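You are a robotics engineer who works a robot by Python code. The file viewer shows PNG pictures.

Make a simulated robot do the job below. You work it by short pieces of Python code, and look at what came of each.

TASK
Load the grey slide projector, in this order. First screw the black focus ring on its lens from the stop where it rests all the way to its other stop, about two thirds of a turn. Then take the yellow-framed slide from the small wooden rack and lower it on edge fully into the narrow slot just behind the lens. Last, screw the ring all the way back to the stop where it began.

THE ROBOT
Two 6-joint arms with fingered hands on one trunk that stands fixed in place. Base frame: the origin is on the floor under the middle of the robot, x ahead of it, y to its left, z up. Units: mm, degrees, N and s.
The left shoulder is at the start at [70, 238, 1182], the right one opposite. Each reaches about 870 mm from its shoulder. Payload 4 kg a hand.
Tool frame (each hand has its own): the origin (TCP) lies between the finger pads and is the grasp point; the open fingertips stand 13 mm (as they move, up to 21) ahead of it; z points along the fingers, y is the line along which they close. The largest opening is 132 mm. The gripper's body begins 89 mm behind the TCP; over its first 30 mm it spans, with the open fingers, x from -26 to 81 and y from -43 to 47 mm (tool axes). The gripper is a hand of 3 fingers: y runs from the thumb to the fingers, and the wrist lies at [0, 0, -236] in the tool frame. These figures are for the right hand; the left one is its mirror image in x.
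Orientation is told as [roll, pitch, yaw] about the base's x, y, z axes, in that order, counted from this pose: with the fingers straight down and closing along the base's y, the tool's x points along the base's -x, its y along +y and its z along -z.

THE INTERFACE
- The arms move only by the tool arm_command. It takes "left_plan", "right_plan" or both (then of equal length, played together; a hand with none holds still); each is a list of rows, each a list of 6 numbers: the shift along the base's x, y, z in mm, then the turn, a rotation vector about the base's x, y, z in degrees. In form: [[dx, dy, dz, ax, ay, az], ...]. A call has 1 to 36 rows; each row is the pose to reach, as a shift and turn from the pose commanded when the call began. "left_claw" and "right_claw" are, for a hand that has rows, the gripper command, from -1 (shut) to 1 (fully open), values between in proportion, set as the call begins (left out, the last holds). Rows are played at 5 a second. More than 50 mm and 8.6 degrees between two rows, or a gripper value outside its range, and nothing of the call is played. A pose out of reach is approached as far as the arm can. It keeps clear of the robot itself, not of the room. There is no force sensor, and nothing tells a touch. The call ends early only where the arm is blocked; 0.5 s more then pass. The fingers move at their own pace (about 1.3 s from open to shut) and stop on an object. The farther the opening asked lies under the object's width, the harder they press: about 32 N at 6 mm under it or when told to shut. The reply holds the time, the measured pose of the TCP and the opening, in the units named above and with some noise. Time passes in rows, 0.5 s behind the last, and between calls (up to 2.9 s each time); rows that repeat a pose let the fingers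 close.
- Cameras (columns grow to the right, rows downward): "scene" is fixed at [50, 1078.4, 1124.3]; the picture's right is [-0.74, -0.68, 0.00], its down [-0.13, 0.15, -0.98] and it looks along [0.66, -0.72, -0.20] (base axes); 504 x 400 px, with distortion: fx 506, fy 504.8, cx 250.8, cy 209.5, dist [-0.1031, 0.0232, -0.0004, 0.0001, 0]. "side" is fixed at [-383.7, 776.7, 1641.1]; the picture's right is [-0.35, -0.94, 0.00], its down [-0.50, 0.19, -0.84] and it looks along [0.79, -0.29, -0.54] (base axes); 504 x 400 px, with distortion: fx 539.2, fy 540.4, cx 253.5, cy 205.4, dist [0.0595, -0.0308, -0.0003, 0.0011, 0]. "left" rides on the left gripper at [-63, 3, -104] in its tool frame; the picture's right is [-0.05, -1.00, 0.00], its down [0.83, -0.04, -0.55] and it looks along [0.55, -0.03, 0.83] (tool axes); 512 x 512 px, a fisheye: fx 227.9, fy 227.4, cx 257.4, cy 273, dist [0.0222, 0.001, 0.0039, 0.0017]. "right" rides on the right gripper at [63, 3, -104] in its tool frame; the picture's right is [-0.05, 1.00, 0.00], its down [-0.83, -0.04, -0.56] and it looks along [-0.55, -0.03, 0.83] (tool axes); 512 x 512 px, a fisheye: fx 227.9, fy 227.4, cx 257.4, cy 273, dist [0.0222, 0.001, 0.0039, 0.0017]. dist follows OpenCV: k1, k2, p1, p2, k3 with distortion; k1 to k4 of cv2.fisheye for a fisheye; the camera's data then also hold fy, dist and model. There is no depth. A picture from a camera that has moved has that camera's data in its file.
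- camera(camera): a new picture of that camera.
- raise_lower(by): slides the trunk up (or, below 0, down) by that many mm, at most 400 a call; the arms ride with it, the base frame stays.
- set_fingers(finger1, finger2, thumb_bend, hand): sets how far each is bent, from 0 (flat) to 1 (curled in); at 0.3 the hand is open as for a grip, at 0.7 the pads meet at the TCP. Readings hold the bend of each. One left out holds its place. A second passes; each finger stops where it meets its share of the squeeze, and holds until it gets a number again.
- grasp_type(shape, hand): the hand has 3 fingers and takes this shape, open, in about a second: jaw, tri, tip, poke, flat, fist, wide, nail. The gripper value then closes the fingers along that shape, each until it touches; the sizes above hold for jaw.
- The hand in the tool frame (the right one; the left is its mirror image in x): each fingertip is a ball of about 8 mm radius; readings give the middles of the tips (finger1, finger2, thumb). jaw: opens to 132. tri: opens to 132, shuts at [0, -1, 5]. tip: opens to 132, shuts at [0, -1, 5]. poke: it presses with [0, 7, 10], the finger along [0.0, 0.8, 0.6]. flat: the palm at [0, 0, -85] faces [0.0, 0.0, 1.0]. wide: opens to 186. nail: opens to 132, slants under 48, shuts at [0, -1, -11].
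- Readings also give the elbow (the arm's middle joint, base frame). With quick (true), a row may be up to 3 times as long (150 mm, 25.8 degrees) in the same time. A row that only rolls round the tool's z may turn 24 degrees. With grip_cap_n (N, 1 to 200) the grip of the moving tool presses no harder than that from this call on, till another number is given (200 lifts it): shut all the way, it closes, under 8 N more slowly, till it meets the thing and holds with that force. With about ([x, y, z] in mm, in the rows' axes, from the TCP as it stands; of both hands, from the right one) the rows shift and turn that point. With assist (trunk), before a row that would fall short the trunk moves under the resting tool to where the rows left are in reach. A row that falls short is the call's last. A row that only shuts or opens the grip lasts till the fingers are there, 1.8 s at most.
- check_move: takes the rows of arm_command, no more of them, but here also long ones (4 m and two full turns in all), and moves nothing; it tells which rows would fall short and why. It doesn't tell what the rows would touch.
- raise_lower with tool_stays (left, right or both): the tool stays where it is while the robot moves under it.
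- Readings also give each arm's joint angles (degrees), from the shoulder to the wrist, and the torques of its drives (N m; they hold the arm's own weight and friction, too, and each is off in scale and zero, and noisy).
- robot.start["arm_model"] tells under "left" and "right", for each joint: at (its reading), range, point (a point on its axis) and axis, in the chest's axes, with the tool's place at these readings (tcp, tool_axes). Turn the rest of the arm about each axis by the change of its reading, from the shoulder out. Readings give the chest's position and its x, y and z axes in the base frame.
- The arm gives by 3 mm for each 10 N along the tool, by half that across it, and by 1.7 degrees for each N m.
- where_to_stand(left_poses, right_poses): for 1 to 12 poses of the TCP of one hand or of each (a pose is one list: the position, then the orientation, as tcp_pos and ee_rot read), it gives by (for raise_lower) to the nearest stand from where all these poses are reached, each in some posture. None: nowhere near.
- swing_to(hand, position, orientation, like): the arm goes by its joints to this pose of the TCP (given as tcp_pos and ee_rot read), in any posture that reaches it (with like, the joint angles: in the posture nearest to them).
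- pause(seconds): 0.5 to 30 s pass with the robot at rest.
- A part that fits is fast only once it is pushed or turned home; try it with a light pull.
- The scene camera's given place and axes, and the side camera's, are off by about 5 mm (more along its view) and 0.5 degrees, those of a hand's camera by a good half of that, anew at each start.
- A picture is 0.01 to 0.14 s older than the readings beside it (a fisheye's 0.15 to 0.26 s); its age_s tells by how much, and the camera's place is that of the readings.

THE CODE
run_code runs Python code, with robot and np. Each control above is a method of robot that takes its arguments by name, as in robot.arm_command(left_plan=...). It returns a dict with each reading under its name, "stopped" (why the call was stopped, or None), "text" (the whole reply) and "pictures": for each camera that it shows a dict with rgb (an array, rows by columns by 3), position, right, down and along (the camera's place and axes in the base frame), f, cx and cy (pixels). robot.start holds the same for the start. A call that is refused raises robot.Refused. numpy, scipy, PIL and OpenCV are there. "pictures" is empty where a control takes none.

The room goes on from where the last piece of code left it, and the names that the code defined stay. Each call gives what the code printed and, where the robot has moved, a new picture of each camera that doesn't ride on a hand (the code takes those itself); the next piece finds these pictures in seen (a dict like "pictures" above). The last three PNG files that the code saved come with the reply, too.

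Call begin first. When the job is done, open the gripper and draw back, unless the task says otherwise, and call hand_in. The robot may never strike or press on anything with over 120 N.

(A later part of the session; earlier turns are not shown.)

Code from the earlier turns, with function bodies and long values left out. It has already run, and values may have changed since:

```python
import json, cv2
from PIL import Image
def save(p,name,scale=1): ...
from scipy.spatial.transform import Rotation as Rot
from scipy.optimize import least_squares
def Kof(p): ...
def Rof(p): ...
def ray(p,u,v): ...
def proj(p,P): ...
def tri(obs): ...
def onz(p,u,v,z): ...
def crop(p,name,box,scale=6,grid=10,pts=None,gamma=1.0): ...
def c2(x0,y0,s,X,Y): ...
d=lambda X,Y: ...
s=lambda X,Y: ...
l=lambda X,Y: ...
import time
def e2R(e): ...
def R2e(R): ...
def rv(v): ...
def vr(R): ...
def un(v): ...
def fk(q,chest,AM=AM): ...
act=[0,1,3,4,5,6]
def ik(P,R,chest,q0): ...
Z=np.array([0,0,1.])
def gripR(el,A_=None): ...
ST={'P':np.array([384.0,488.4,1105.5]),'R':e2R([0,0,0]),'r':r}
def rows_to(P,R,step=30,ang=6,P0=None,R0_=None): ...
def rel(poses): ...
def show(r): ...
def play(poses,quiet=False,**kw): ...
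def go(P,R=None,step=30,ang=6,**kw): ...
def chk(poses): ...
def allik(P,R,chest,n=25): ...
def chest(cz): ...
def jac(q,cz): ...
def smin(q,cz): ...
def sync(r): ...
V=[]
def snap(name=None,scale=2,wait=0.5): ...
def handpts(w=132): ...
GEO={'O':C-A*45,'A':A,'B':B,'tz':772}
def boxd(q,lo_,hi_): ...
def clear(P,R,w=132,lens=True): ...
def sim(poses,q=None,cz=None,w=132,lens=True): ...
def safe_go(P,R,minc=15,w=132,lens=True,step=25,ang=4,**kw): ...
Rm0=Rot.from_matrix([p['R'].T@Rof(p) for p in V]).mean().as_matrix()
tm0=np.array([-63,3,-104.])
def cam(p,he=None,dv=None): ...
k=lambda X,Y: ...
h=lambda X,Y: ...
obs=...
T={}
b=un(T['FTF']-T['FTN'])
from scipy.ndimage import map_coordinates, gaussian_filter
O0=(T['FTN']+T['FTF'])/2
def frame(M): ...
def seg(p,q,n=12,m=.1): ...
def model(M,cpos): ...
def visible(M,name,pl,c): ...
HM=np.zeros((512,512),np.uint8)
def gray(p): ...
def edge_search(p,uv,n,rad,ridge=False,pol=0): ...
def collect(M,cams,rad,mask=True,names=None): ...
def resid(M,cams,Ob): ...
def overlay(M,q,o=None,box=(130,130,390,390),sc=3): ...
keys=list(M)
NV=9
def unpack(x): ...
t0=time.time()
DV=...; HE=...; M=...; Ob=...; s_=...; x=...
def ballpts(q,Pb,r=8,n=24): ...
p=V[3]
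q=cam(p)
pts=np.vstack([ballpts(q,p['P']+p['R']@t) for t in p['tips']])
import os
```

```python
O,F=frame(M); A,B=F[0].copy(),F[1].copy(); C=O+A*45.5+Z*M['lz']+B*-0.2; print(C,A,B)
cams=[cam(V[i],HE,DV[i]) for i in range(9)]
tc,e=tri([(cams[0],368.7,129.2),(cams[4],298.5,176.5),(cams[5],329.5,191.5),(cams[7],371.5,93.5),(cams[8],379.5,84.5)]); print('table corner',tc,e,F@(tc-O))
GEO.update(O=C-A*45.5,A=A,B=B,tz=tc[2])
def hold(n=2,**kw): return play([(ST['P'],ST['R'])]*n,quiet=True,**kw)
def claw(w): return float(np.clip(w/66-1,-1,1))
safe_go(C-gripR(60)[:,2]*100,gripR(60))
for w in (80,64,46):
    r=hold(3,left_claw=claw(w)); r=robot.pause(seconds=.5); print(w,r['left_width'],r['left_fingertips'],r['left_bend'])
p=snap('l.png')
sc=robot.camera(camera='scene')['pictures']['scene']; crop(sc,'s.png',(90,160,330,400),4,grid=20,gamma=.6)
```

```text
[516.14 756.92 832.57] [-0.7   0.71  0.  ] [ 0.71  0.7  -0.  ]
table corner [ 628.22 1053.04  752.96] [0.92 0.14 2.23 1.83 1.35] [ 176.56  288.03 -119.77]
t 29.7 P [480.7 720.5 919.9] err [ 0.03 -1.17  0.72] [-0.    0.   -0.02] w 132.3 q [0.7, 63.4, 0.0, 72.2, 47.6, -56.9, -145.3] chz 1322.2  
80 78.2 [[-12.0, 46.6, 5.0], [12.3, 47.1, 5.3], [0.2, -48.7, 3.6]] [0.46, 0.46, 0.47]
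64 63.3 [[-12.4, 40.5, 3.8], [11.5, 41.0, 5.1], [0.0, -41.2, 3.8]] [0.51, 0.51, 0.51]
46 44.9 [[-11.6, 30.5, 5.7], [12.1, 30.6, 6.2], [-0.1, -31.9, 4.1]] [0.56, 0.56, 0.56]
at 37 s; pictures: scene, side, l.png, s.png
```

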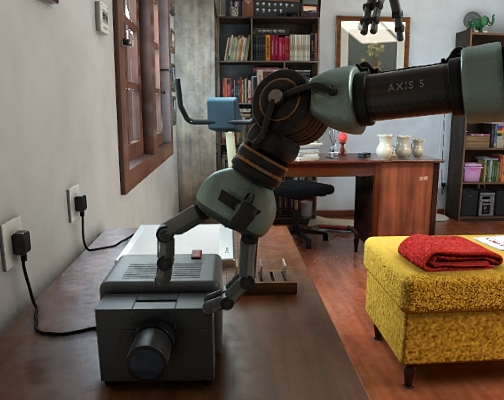

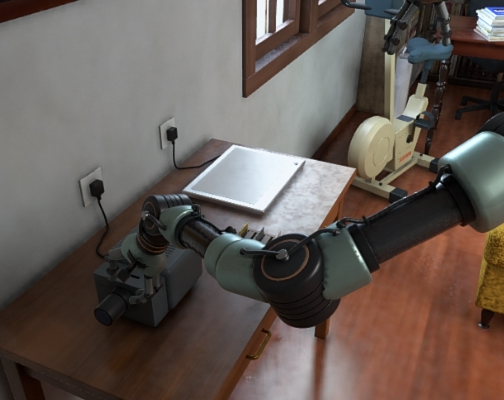

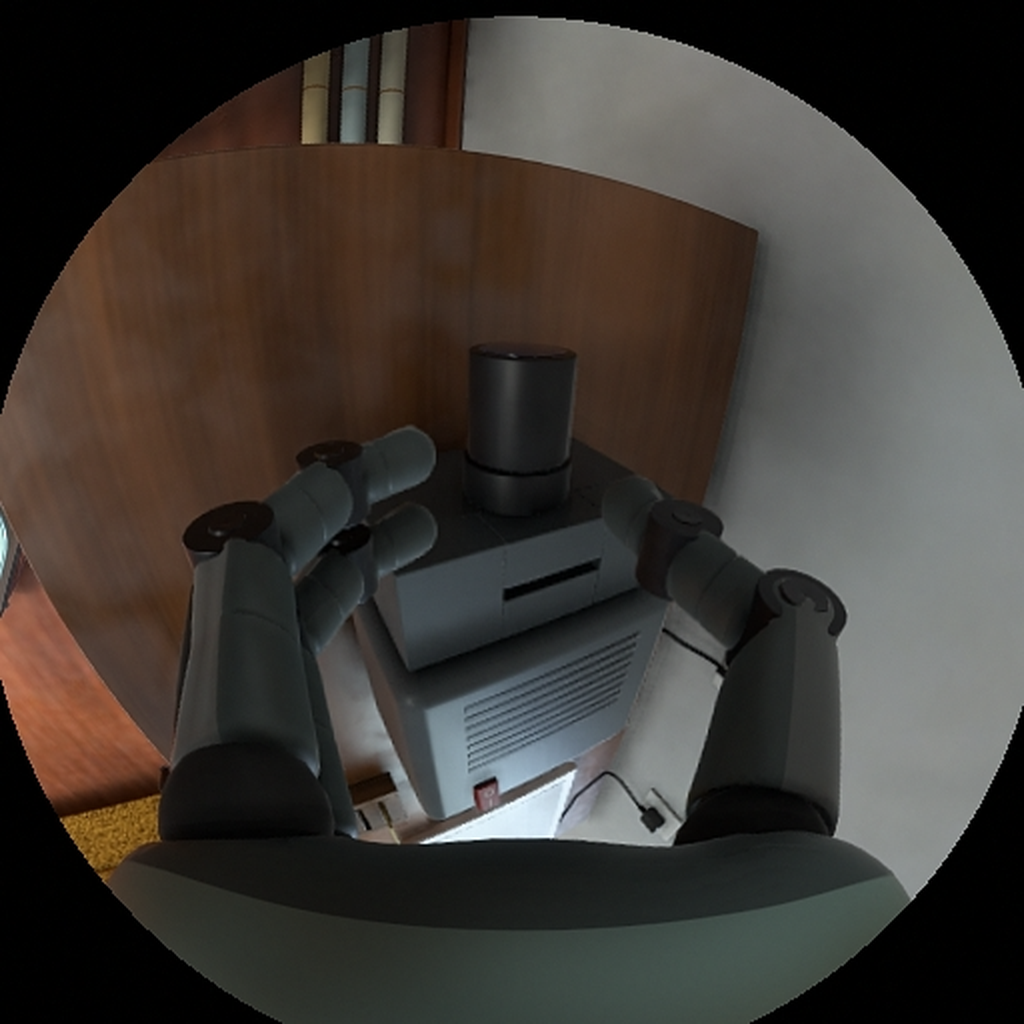

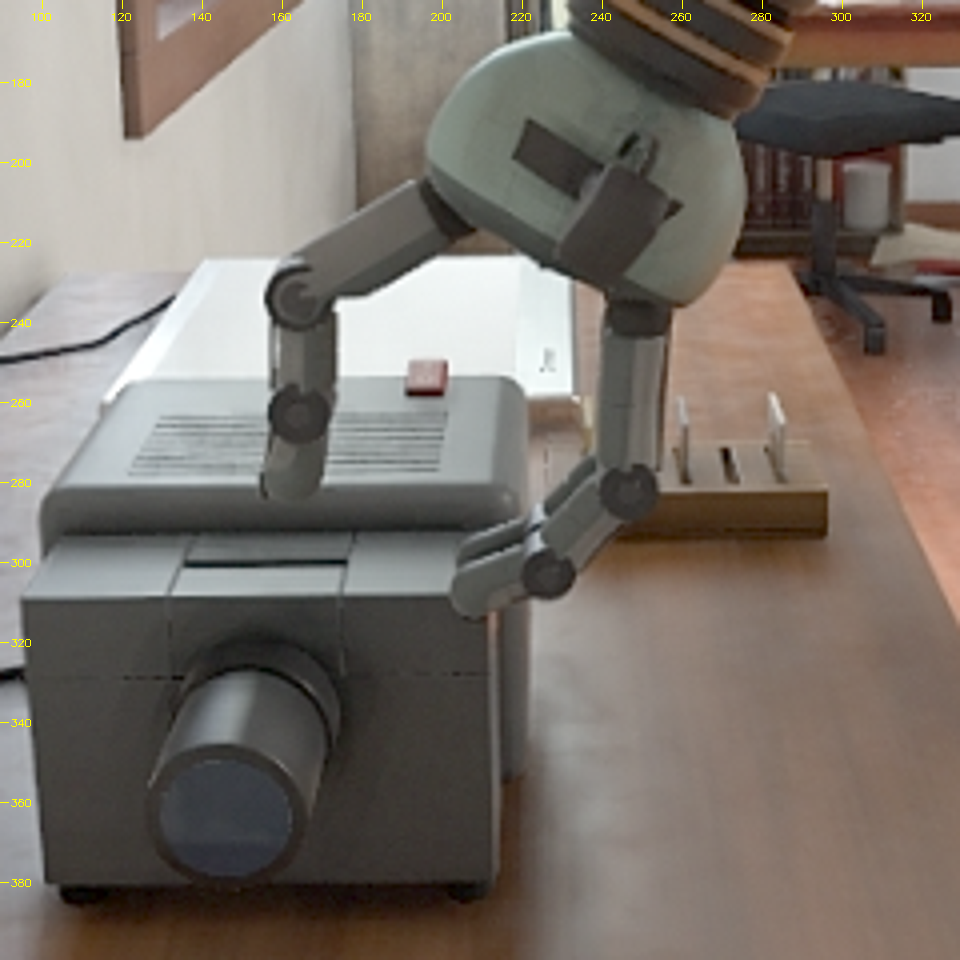

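```python
GEO['tz']=763
G=np.array([0,-.6,4.5])
def ringpose(el,back=0,da=0):
    R=gripR(el); return C+A*da-R@G-R[:,2]*back,R
for cz in (1200,1230,1260):
    q=np.array([-6,56,0,80,10,-35,-120.])
    for el,back in ((20,0),(45,0),(65,0),(68,0),(55,50),(55,70)):
        q,e=ik(*ringpose(el,back),chest(cz),q); print(cz,el,back,q.round(0),round(e,1),round(smin(q,cz),2),fk(q,chest(cz))[2][[3,5]].round(0).ravel())
```

```text
1200 20 0 [ -9.  56.   0.  75. -20. -30. -90.] 0.0 1.0 [  72.  506. 1022.  355.  597.  914.]
1200 45 0 [   1.   63.    0.   72.   35.  -45. -138.] 0.0 1.08 [ 104.  523. 1054.  395.  637. 1002.]
1200 65 0 [  29.   55.    0.   50.   40.  -69. -166.] 0.0 0.9 [ 185.  501. 1055.  444.  685. 1051.]
1200 68 0 [  34.   53.    0.   45.   38.  -71. -169.] 0.0 0.8 [ 204.  496. 1061.  452.  693. 1056.]
1200 55 50 [  -2.   73.    0.   78.   52.  -56. -139.] 0.0 0.67 [  97.  546. 1109.  398.  639. 1070.]
1200 55 70 [ -17.   88.    0.   82.   62.  -47. -129.] 0.0 0.1 [  95.  559. 1180.  389.  631. 1087.]
1230 20 0 [ -6.  51.   0.  69. -27. -26. -89.] 0.0 0.87 [  81.  488. 1029.  355.  597.  914.]
1230 45 0 [   3.   58.    0.   67.   32.  -43. -141.] 0.0 1.13 [ 111.  510. 1064.  395.  637. 1002.]
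1230 65 0 [  29.   53.    0.   46.   39.  -65. -168.] 0.0 0.86 [ 193.  493. 1077.  444.  685. 1051.]
1230 68 0 [  35.   51.    0.   40.   36.  -67. -171.] 0.0 0.72 [ 212.  488. 1085.  452.  693. 1056.]
1230 55 50 [  -0.   68.    0.   75.   48.  -55. -142.] 0.0 0.87 [ 101.  536. 1111.  398.  639. 1070.]
1230 55 70 [  -8.   76.    0.   80.   53.  -53. -135.] 0.0 0.59 [  90.  549. 1148.  389.  631. 1087.]
1260 20 0 [ -2.  47.   0.  63. -35. -22. -85.] 0.0 0.7 [  93.  472. 1041.  355.  597.  914.]
1260 45 0 [   6.   54.    0.   62.   30.  -40. -144.] 0.0 1.09 [ 120.  497. 1076.  395.  637. 1002.]
1260 65 0 [  31.   50.    0.   40.   37.  -60. -170.] 0.0 0.76 [ 204.  484. 1101.  444.  685. 1051.]
1260 68 0 [  35.   49.    0.   36.   35.  -62. -172.] 3.7 0.66 [ 217.  481. 1108.  450.  689. 1055.]
1260 55 50 [   2.   63.    0.   71.   44.  -54. -144.] 0.0 1.04 [ 106.  524. 1118.  398.  639. 1070.]
1260 55 70 [  -4.   69.    0.   77.   48.  -53. -138.] 0.0 0.85 [  92.  537. 1144.  389.  631. 1087.]
at 37 s; pictures: none, as the robot has not moved
```

```python
hold(2,left_claw=claw(72))
go(*ringpose(52,45),step=15,ang=4)
r=robot.raise_lower(by=-100,tool_stays='left'); ST['r']=r; show(r); print(r['right_tcp_pos'])
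p=snap()
go(*ringpose(52,15),step=10,ang=4)
p=snap('l.png')
def scene(name=None,box=(90,230,290,400),scale=5,pts=None):
    sc=dict(robot.camera(camera='scene')['pictures']['scene'])
    if name: crop(sc,name,box,scale,grid=20,gamma=.6,pts=pts)
    return sc
sc=scene('s.png')
```

```text
t 38.9 P [493.2 733.6 871.5] err [-0.98 -1.5   0.29] [ 0.    0.42 -0.12] w 71.1 q [3.0, 54.6, 0.0, 65.1, 35.2, -45.2, -145.7] chz 1322.2  
t 41.1 P [493.4 733.4 872. ] err [-0.78 -1.7   0.79] [ 0.    0.42 -0.12] w 71.1 q [-6.0, 71.8, 0.0, 78.6, 47.0, -50.7, -135.1] chz 1221.9  
[624.4, 7.6, 1194.5]
t 43.4 P [506.6 746.8 846. ] err [-0.68 -1.32 -1.57] [ 0.    0.42 -0.12] w 71.1 q [4.4, 62.5, 0.0, 69.8, 41.9, -52.0, -145.4] chz 1221.9
at 44 s; pictures: scene, side, l.png, s.png
```

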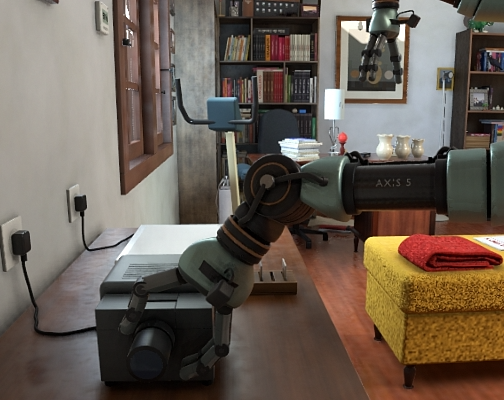

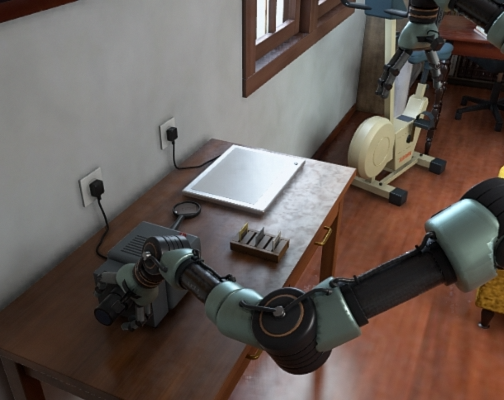

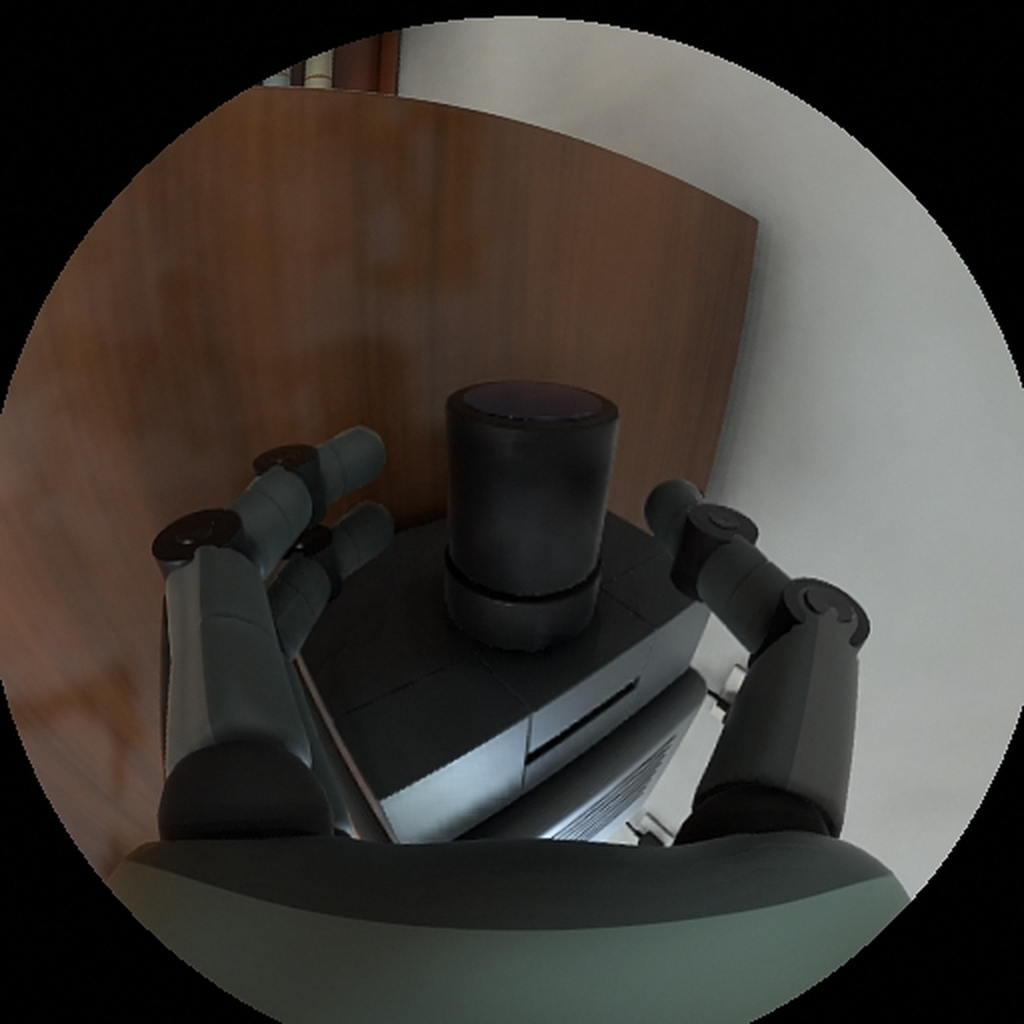

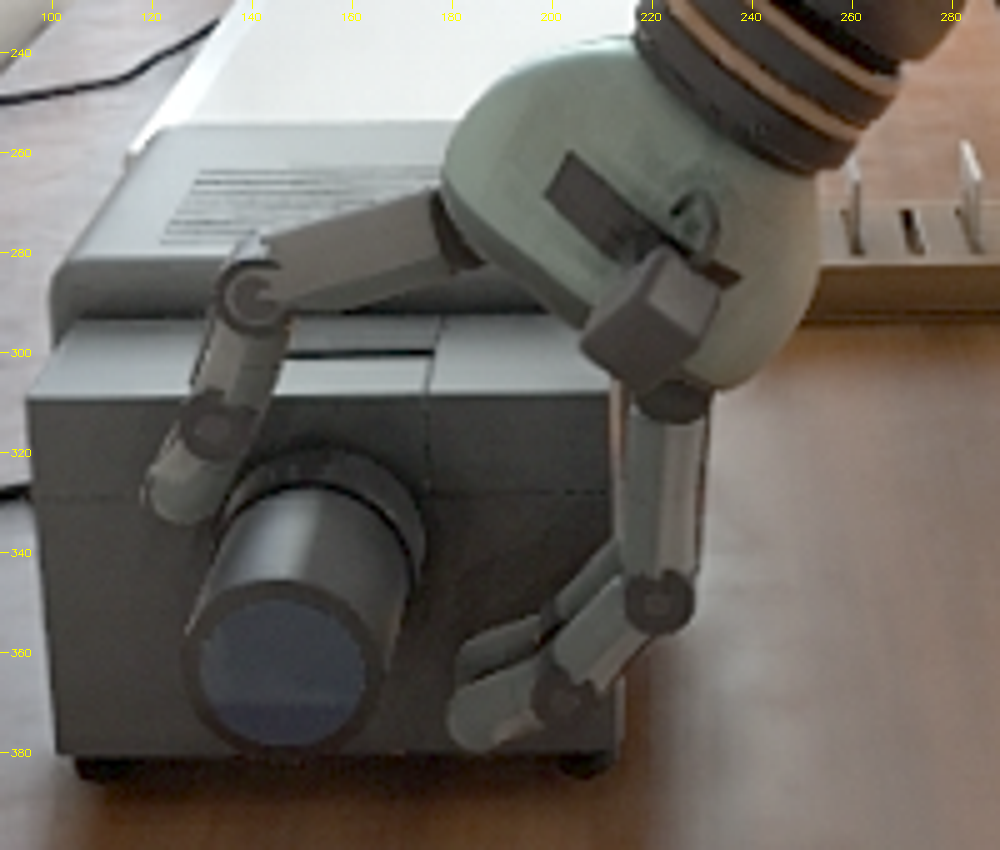

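```python
HM2=np.zeros((512,512),np.uint8)
cv2.fillPoly(HM2,[np.array([(70,270),(125,218),(185,208),(200,220),(203,270),(178,300),(156,335),(185,415),(338,415),(365,330),(330,295),(317,250),(335,235),(385,255),(440,300),(440,415),(512,430),(512,512),(0,512),(0,430),(74,415)],np.int32)],1)
M0=dict(M)
def locate(p,M_=None,mask=None,free=('a1',),rads=(5,2.5,1.5),names=None,prior=(3,.5)):
    m=dict(M if M_ is None else M_); mask=HM2 if mask is None else mask; gray(p)
    names=names or ['ft','nt','fart','fn','ff','fb','nb','s1','s2','r1','r2','rf']
    y=np.r_[np.zeros(6),[m[k_] for k_ in free]]
    for rad in rads:
        m.update(zip(free,y[6:])); ob=collect(m,[cam(p,HE,y[:6])],rad,mask,names)
        def f(y):
            mm=dict(m); mm.update(zip(free,y[6:])); r_=resid(mm,[cam(p,HE,y[:6])],ob)/.4
            return np.r_[np.sign(r_)*np.sqrt(np.log1p(r_**2)),y[:3]/prior[0],y[3:6]/prior[1]]
        y=least_squares(f,y,max_nfev=15).x
    m.update(zip(free,y[6:])); q=cam(p,HE,y[:6])
    Pt=p['P']+y[:3]; Rt=rv(y[3:6])@p['R']
    return dict(m=m,dv=y[:6],q=q,ob=ob[0],Ct=(C-Pt)@Rt,res=np.median(np.abs(resid(m,[q],ob))))
def arc(e0,e1,step=3,da0=0,da1=0):
    n=max(1,int(np.ceil(abs(e1-e0)/step))); return [ringpose(e0+(e1-e0)*(i+1)/n,0,da0+(da1-da0)*(i+1)/n) for i in range(n)]
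def line(tag,r=None):
    r=ST['r'] if r is None else r
    P=np.array(r['left_tcp_pos']); R=e2R(r['left_ee_rot'])
    print(tag,'errT',(P-ST['P'])@ST['R'],'rotABZ',F@vr(R@ST['R'].T),'w',r['left_width'],'tq',np.array(r['left_joint torques'])[act])
go(*ringpose(52),step=8,quiet=True)
el=52; DRY=[]
for e1 in (35,20,35,50,65,50,35):
    play(arc(el,e1),quiet=True); el=e1
    p=snap(); L=locate(p); line(el); DRY.append((el,p,L))
    print('    dv',L['dv'],'ring in tool',L['Ct'],'a1',round(L['m']['a1'],2),'res',round(L['res'],2))
    if el==20: sc=scene('s.png')
Image.fromarray(np.hstack([overlay(d[2]['m'],d[2]['q'],d[2]['ob'],box=(130,160,390,420)) for d in (DRY[1],DRY[4])])).save('m.png')
```

```text
35 errT [0.56 0.2  0.53] rotABZ [ 0.2  -0.    0.08] w 71.1 tq [ 7.   14.67  2.44 -0.33  0.25 -0.02]
    dv [ 3.57 -3.39 -1.97 -0.21 -0.42 -0.06] ring in tool [-5.48 -2.37  2.71] a1 65.98 res 0.21
20 errT [-0.77  1.16 -0.7 ] rotABZ [ 0.   -0.    0.08] w 71.1 tq [ 6.67 14.06  2.85 -0.35 -0.09 -0.05]
    dv [ 0.16  0.32 -1.13 -0.8  -0.63 -0.49] ring in tool [ 0.87 -2.7   4.5 ] a1 71.19 res 0.12
35 errT [-0.85  0.11 -0.23] rotABZ [-0.   -0.1   0.18] w 71.1 tq [ 6.62 14.36  2.46 -0.41  0.31  0.06]
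    dv [ 1.64 -1.4  -0.94 -0.36 -0.18  0.45] ring in tool [-1.27 -1.41  4.05] a1 69.87 res 0.28
50 errT [-0.07  1.73 -0.37] rotABZ [-0.   -0.2   0.08] w 71.1 tq [ 8.15 14.97  2.89 -0.27  0.43  0.04]
    dv [ 0.73  1.09 -0.37 -0.16 -0.1  -0.06] ring in tool [ 0.32 -1.58  3.76] a1 70.65 res 0.1
65 errT [-0.22 -0.11  0.6 ] rotABZ [ 0.    0.   -0.02] w 71.1 tq [10.49 13.56  4.04 -0.07  0.32  0.05]
    dv [-1.14  0.39 -0.64 -0.02 -0.07 -0.16] ring in tool [ 1.29 -1.24  3.55] a1 71.18 res 0.1
50 errT [-0.57 -0.15 -0.74] rotABZ [ 0.2  -0.1   0.18] w 71.1 tq [ 8.31 15.58  2.81 -0.2   0.35 -0.05]
    dv [ 0.06 -0.32 -2.28 -0.08 -0.07 -0.23] ring in tool [ 0.29 -2.07  3.6 ] a1 70.85 res 0.1
35 errT [-0.63  0.56 -0.86] rotABZ [ 0.4  -0.1   0.18] w 71.1 tq [ 7.16 14.82  2.32 -0.29  0.27 -0.03]
    dv [ 4.9  -2.32 -2.23 -0.24 -0.52 -0.02] ring in tool [-4.46 -1.98  2.55] a1 66.26 res 0.17
at 58 s; pictures: scene, side, s.png, m.png
```

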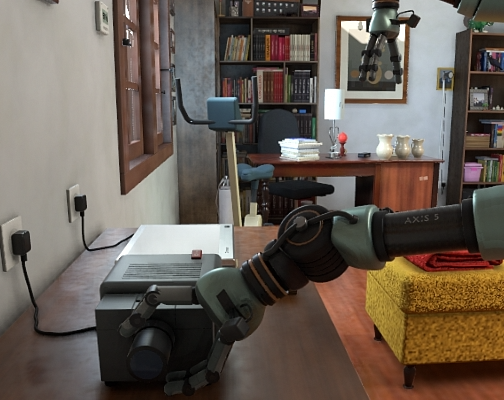

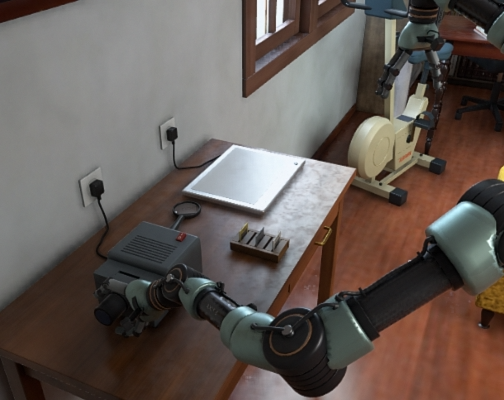

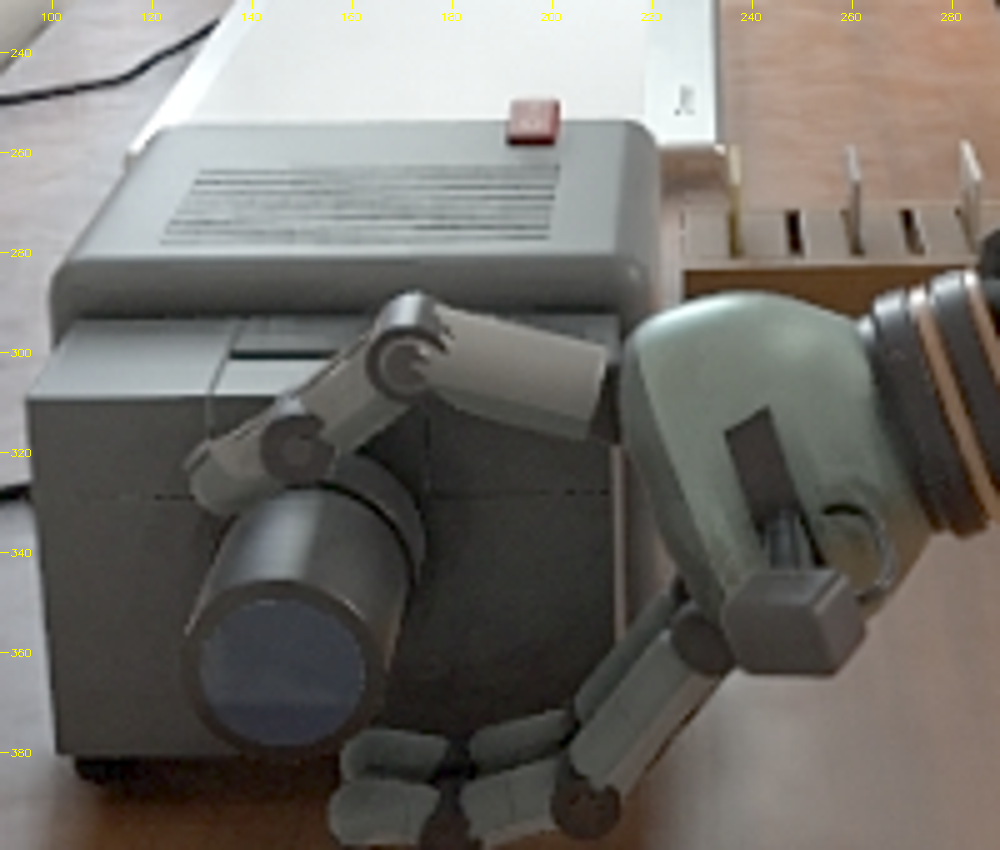

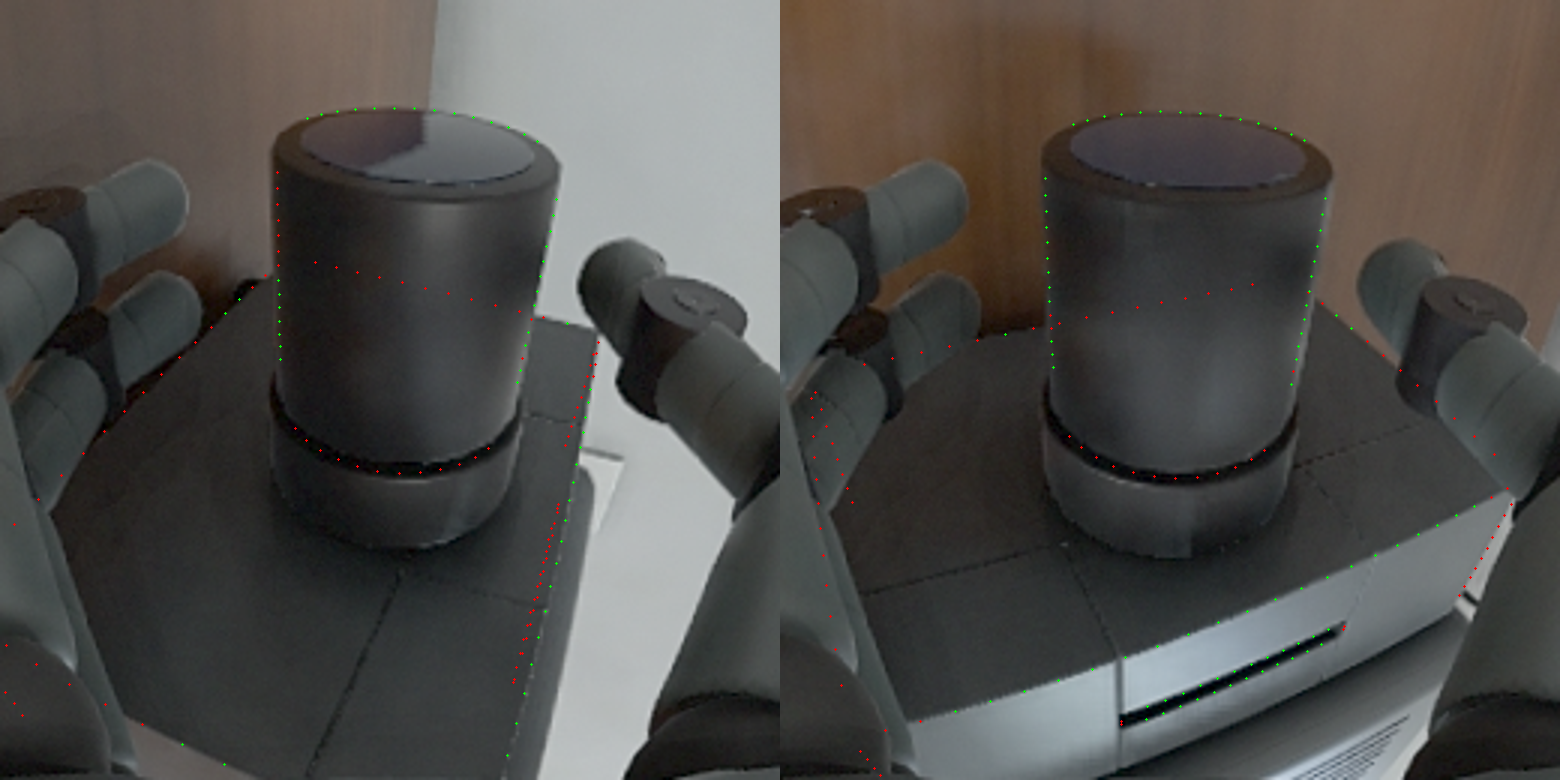

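```python
G=np.array([0,.6,5.2])
play(arc(35,20),quiet=True); el=20
pA=snap(); line('open')
r=hold(6,left_claw=-1,grip_cap_n=10); r=robot.pause(seconds=1); line('grip',r); print(r['left_fingertips'])
pB=snap('l.png'); scB=scene()
for e1 in (23,26,30,35):
    play(arc(el,e1,1.5),quiet=True); el=e1; line(el); print('    ',ST['r']['left_fingertips'])
pC=snap(); scC=scene('s.png')
def side_by_side(ps,box,sc,name,gamma=.6):
    ims=[np.array(Image.fromarray((255*(np.asarray(p['rgb'])/255.)**gamma).astype(np.uint8)).crop(box).resize(((box[2]-box[0])*sc,(box[3]-box[1])*sc),Image.BICUBIC)) for p in ps]
    Image.fromarray(np.hstack(ims)).save(name)
side_by_side([pB,pC],(190,180,345,360),5,'m.png')
```

```text
open errT [-1.2   1.   -1.24] rotABZ [ 0.1  -0.1   0.08] w 71.1 tq [ 6.33 13.9   2.91 -0.37 -0.07 -0.03]
grip errT [-1.13  0.97 -0.88] rotABZ [ 0.1  -0.1   0.08] w 43.1 tq [ 6.05 13.99  2.86 -0.42 -0.08  0.01]
[[-12.9, 27.6, 5.5], [12.1, 27.3, 5.0], [0.0, -33.0, 3.4]]
23 errT [-0.91  1.26 -0.78] rotABZ [-0.1  -0.   -0.02] w 43.0 tq [ 5.58 13.54  3.67 -0.17  0.35  0.03]
     [[-12.9, 27.6, 5.5], [12.1, 27.3, 5.0], [0.0, -33.0, 3.4]]
26 errT [-0.91  1.4  -0.83] rotABZ [-0.1   0.1   0.08] w 42.9 tq [ 6.7  13.64  3.57 -0.08  0.52 -0.07]
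     [[-12.9, 27.6, 5.5], [12.1, 27.3, 5.0], [0.0, -33.0, 3.4]]
30 errT [-0.77  1.54 -1.08] rotABZ [0.   0.2  0.18] w 42.9 tq [ 7.17 12.93  3.34 -0.08  0.46 -0.07]
     [[-12.9, 27.6, 5.5], [12.1, 27.3, 5.0], [0.0, -33.0, 3.4]]
35 errT [-0.49  0.45 -0.74] rotABZ [ 0.1   0.   -0.02] w 42.9 tq [ 7.65 14.48  3.   -0.17  0.68 -0.02]
     [[-12.9, 27.6, 5.5], [12.1, 27.3, 5.0], [0.0, -33.0, 3.4]]
at 68 s; pictures: scene, side, l.png, s.png, m.png
```

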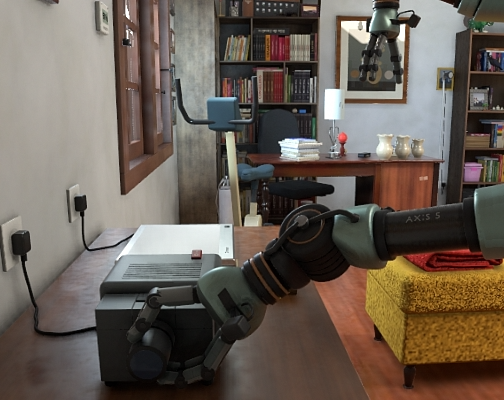

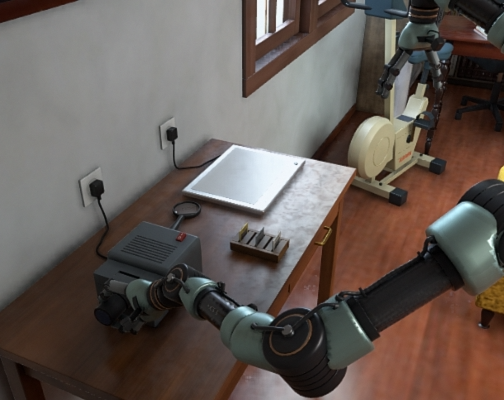

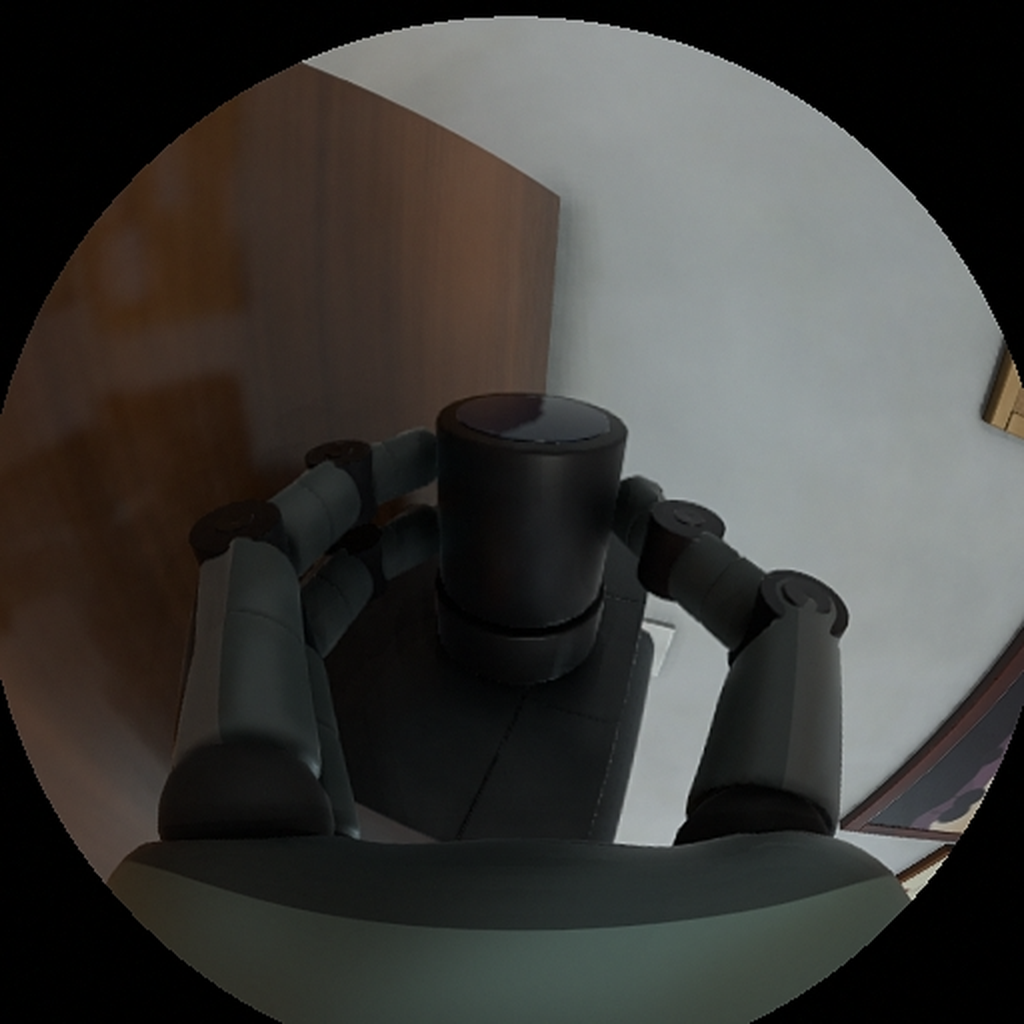

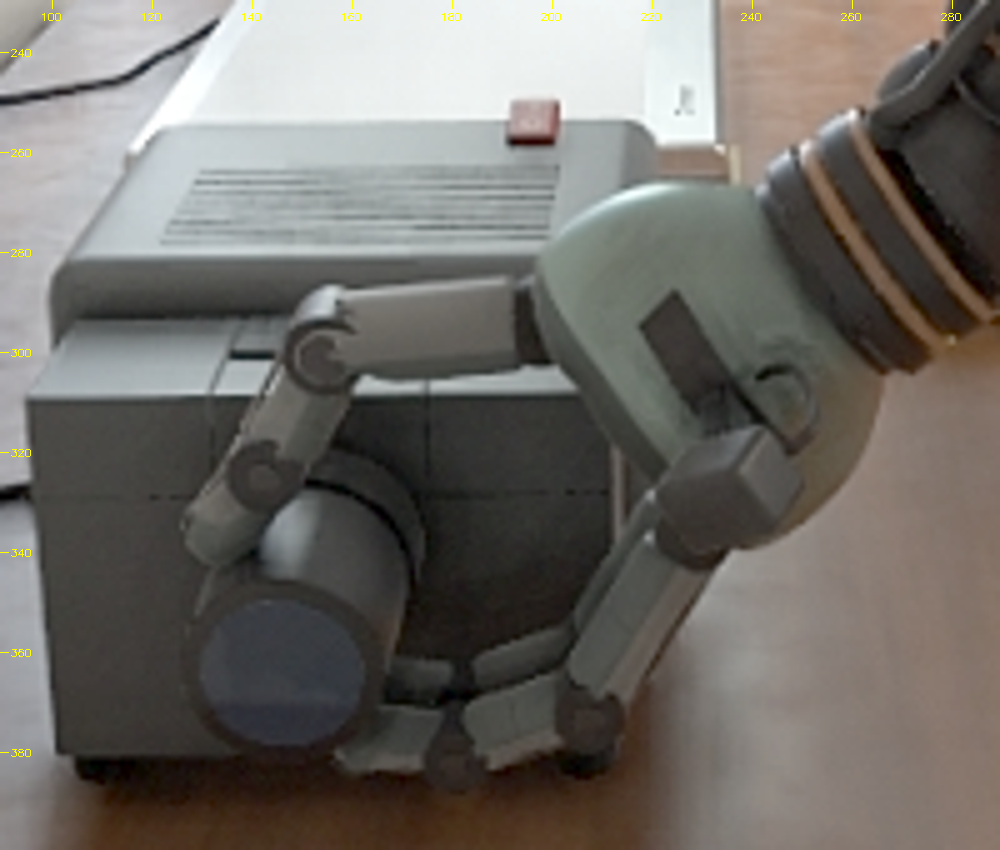

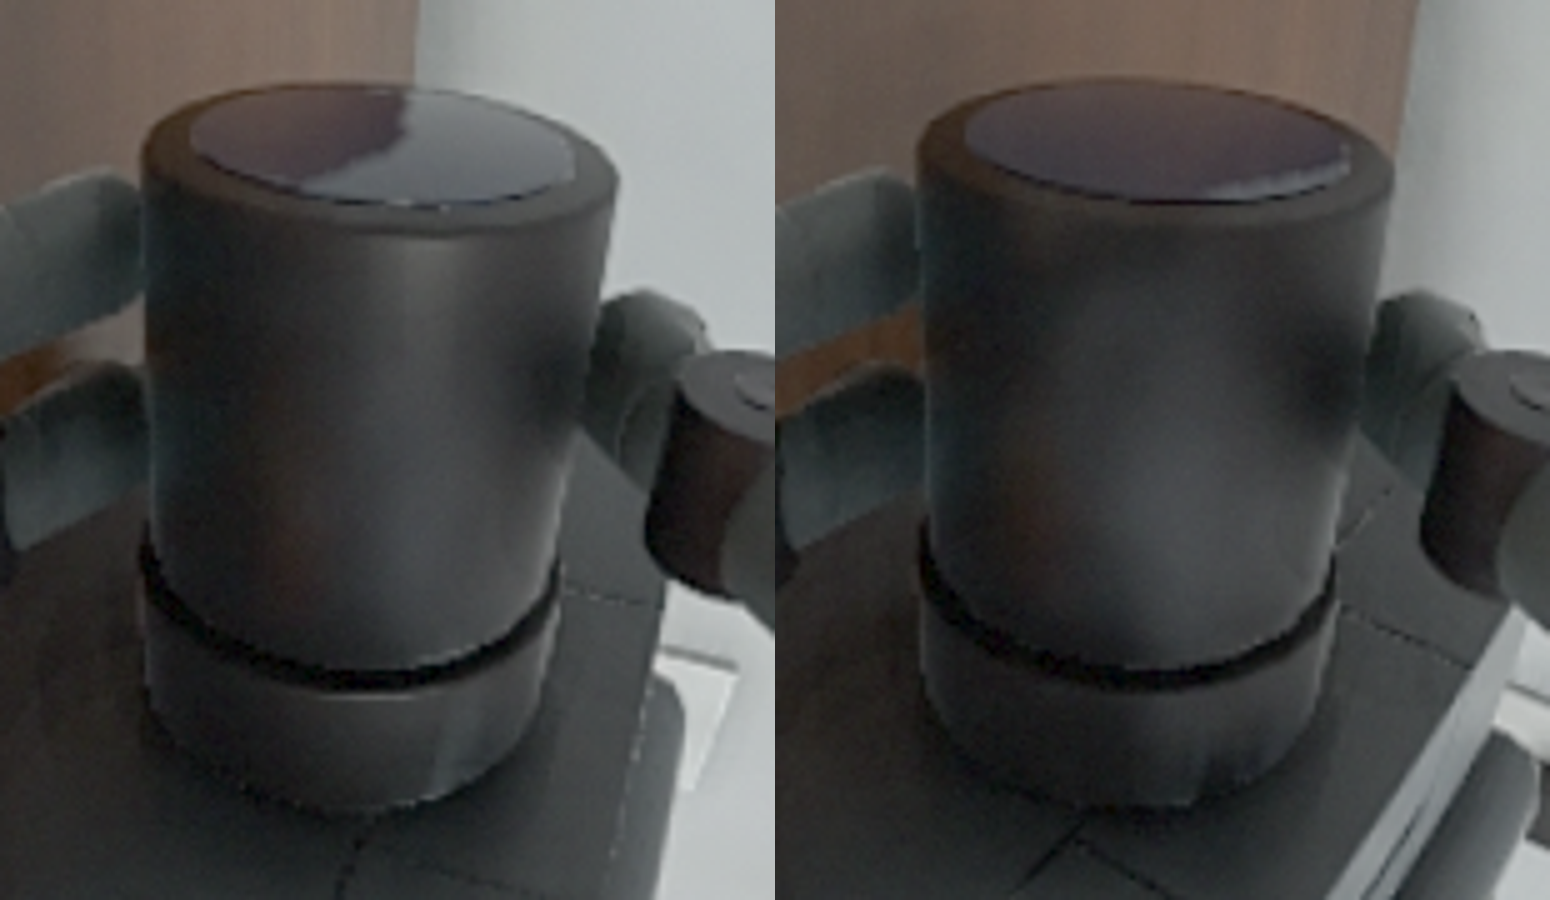

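```python
for e1 in (42,50,58,65):
    play(arc(el,e1,2),quiet=True); el=e1; line(el); print('    ',ST['r']['left_fingertips'])
pD=snap()
r=hold(4,left_claw=claw(72)); line('open')
pE=snap(); L=locate(pE); print('    dv',L['dv'],'ring in tool',L['Ct'],'a1',round(L['m']['a1'],2),'res',round(L['res'],2))
side_by_side([DRY[4][1],pE],(190,180,345,380),5,'m.png')
```

```text
42 errT [ 0.57  1.11 -1.24] rotABZ [-0.1  -0.1  -0.02] w 43.3 tq [ 8.15 15.61  3.2  -0.17  0.65 -0.06]
     [[-12.9, 27.6, 5.5], [12.1, 27.3, 5.0], [0.0, -33.0, 3.4]]
50 errT [-0.42  1.55 -0.99] rotABZ [0.1  0.4  0.18] w 43.3 tq [ 8.58 15.11  3.55 -0.03  0.72  0.  ]
     [[-12.9, 27.6, 5.5], [12.1, 27.3, 5.0], [-0.5, -31.1, 3.9]]
58 errT [-0.78  1.54 -1.78] rotABZ [0.   0.1  0.08] w 43.2 tq [10.58 13.05  4.04  0.26  0.74 -0.06]
     [[-12.3, 28.0, 5.0], [11.3, 27.5, 3.9], [-0.5, -31.1, 3.9]]
65 errT [-0.57  0.87 -2.35] rotABZ [ 0.1  -0.1  -0.12] w 43.4 tq [11.71 12.92  4.25 -0.08  0.9  -0.04]
     [[-12.3, 28.0, 5.0], [11.3, 27.5, 3.9], [-0.5, -31.1, 3.9]]
open errT [0.49 0.83 0.1 ] rotABZ [-0.    0.1  -0.12] w 71.5 tq [10.74 14.01  3.91 -0.08  0.29  0.  ]
    dv [ 1.65  0.7  -1.62 -0.18 -0.44  0.32] ring in tool [-1.17  0.63  3.02] a1 69.85 res 0.13
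at 75 s; pictures: scene, side, m.png
```

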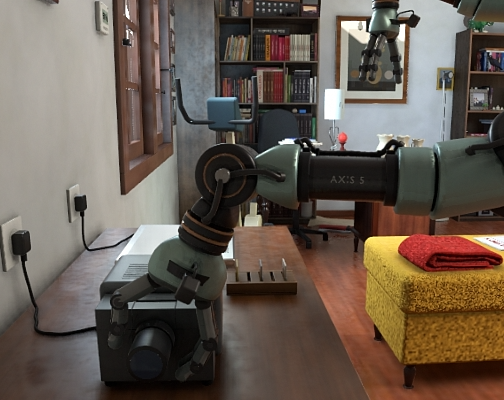

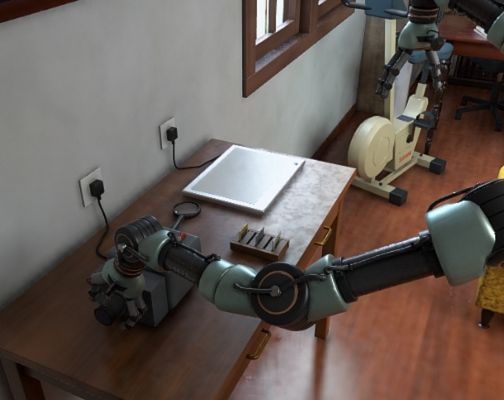

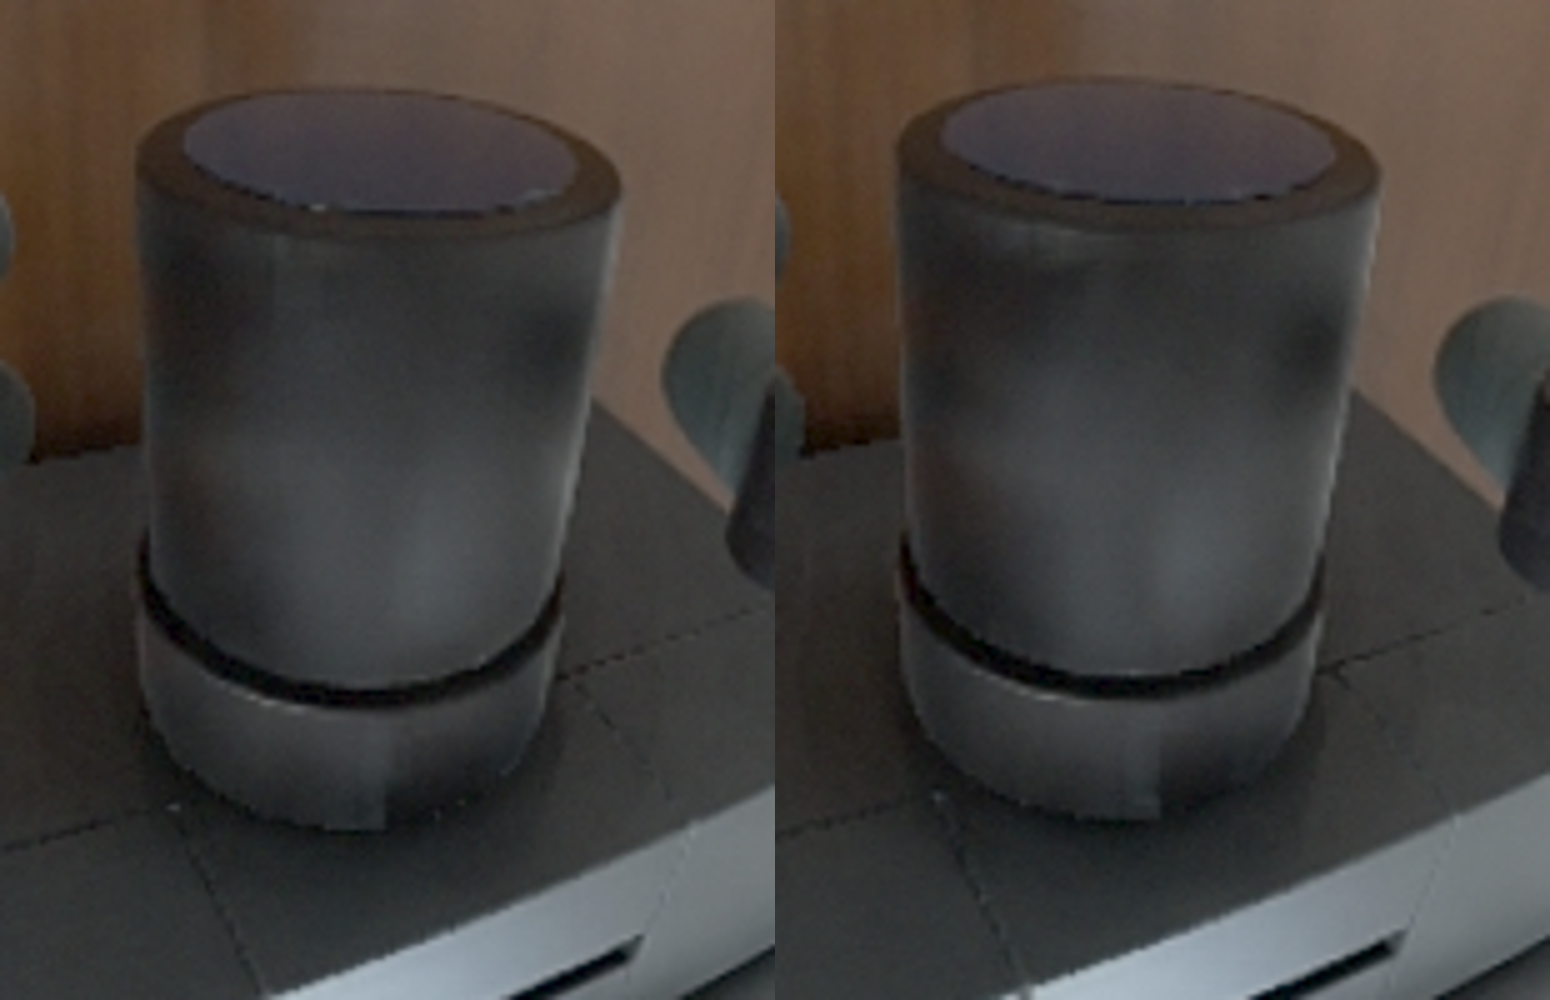

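```python
def ringfit(p):
    # pose of the ring alone relative to the camera, from its outline
    gray(p); m=dict(M); y=np.zeros(6)
    L=locate(p,free=(),names=['r1','r2','rf'],rads=(6,3,1.5),prior=(3,.05),mask=np.zeros((512,512),np.uint8))
    return L
def unwrap(p,q,a=np.arange(10,72,.1),t=np.radians(np.arange(-60,61,1.)),r=23.1):
    O,F=frame(M); c=F@(q['position']-O); ph=np.arctan2(c[2]-M['lz'],c[1]-M['lb'])
    aa,tt=np.meshgrid(a,t+ph,indexing='ij'); W=O+np.c_[aa.ravel(),M['lb']+r*np.cos(tt.ravel()),M['lz']+r*np.sin(tt.ravel())]@F
    uv=proj(q,W); g=np.asarray(p['rgb'],float).mean(-1)
    return a,map_coordinates(g,[uv[:,1],uv[:,0]],order=3).reshape(aa.shape)
def gapw(p):
    L=ringfit(p); a,U=unwrap(p,L['q'],a=np.arange(8,30,.05),t=np.radians(np.arange(-30,31,1.)))
    out=[]
    for j in range(0,60,10):
        s_=U[:,j:j+11].mean(1); i=s_[120:330].argmin()+120; mn=s_[i]
        hiR=s_[min(i+50,len(s_)-25):min(i+75,len(s_))].mean(); hiB=s_[max(i-100,0):max(i-70,10)].mean()
        iR=i+np.argmax(s_[i:]>(mn+hiR)/2); iB=i-np.argmax(s_[:i+1][::-1]>(mn+hiB)/2); out.append((a[iB],a[iR]))
    out=np.array(out); return np.median(out[:,1]-out[:,0]),np.median(out,0),(a,U.mean(1)),L
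for nm,p in [('dry%d'%d[0],d[1]) for d in DRY]+[('A20',pA),('B20',pB),('C35',pC),('D65',pD),('E65',pE)]:
    w_,e_,pr,L=gapw(p); print(nm,round(w_,2),e_,'ring in tool',L['Ct'])
ims=[]
for p in (DRY[4][1],pE,pB,pC,pD):
    a,U=unwrap(p,ringfit(p)['q'],a=np.arange(72,10,-.1),t=np.radians(np.arange(-70,71,.5))); ims.append(np.clip(U*4,0,255).astype(np.uint8))
Image.fromarray(np.hstack(ims)).save('m.png')
```

```text
dry35 3.53 [20.18 23.75] ring in tool [-1.44 -1.88  0.62]
dry20 3.73 [19.73 23.35] ring in tool [-0.41 -2.35  2.32]
dry35 3.63 [19.1  22.75] ring in tool [-0.88 -1.38  2.57]
dry50 3.75 [17.65 21.38] ring in tool [ 0.16 -1.59  3.56]
dry65 3.73 [17.48 21.2 ] ring in tool [ 0.6  -1.19  3.24]
dry50 3.7 [17.18 20.93] ring in tool [ 0.06 -2.16  3.86]
dry35 3.63 [19.93 23.58] ring in tool [-0.6  -1.68  0.95]
A20 3.58 [19.83 23.48] ring in tool [ 0.1  -1.11  3.58]
B20 3.33 [20.48 23.88] ring in tool [-0.15 -1.07  2.42]
C35 3.58 [19.88 23.4 ] ring in tool [-0.43 -1.6   2.81]
D65 3.68 [18.38 22.03] ring in tool [-0.29 -0.5   3.96]
E65 3.58 [20.08 23.7 ] ring in tool [-1.    0.09  0.62]
at 75 s; pictures: m.png
```

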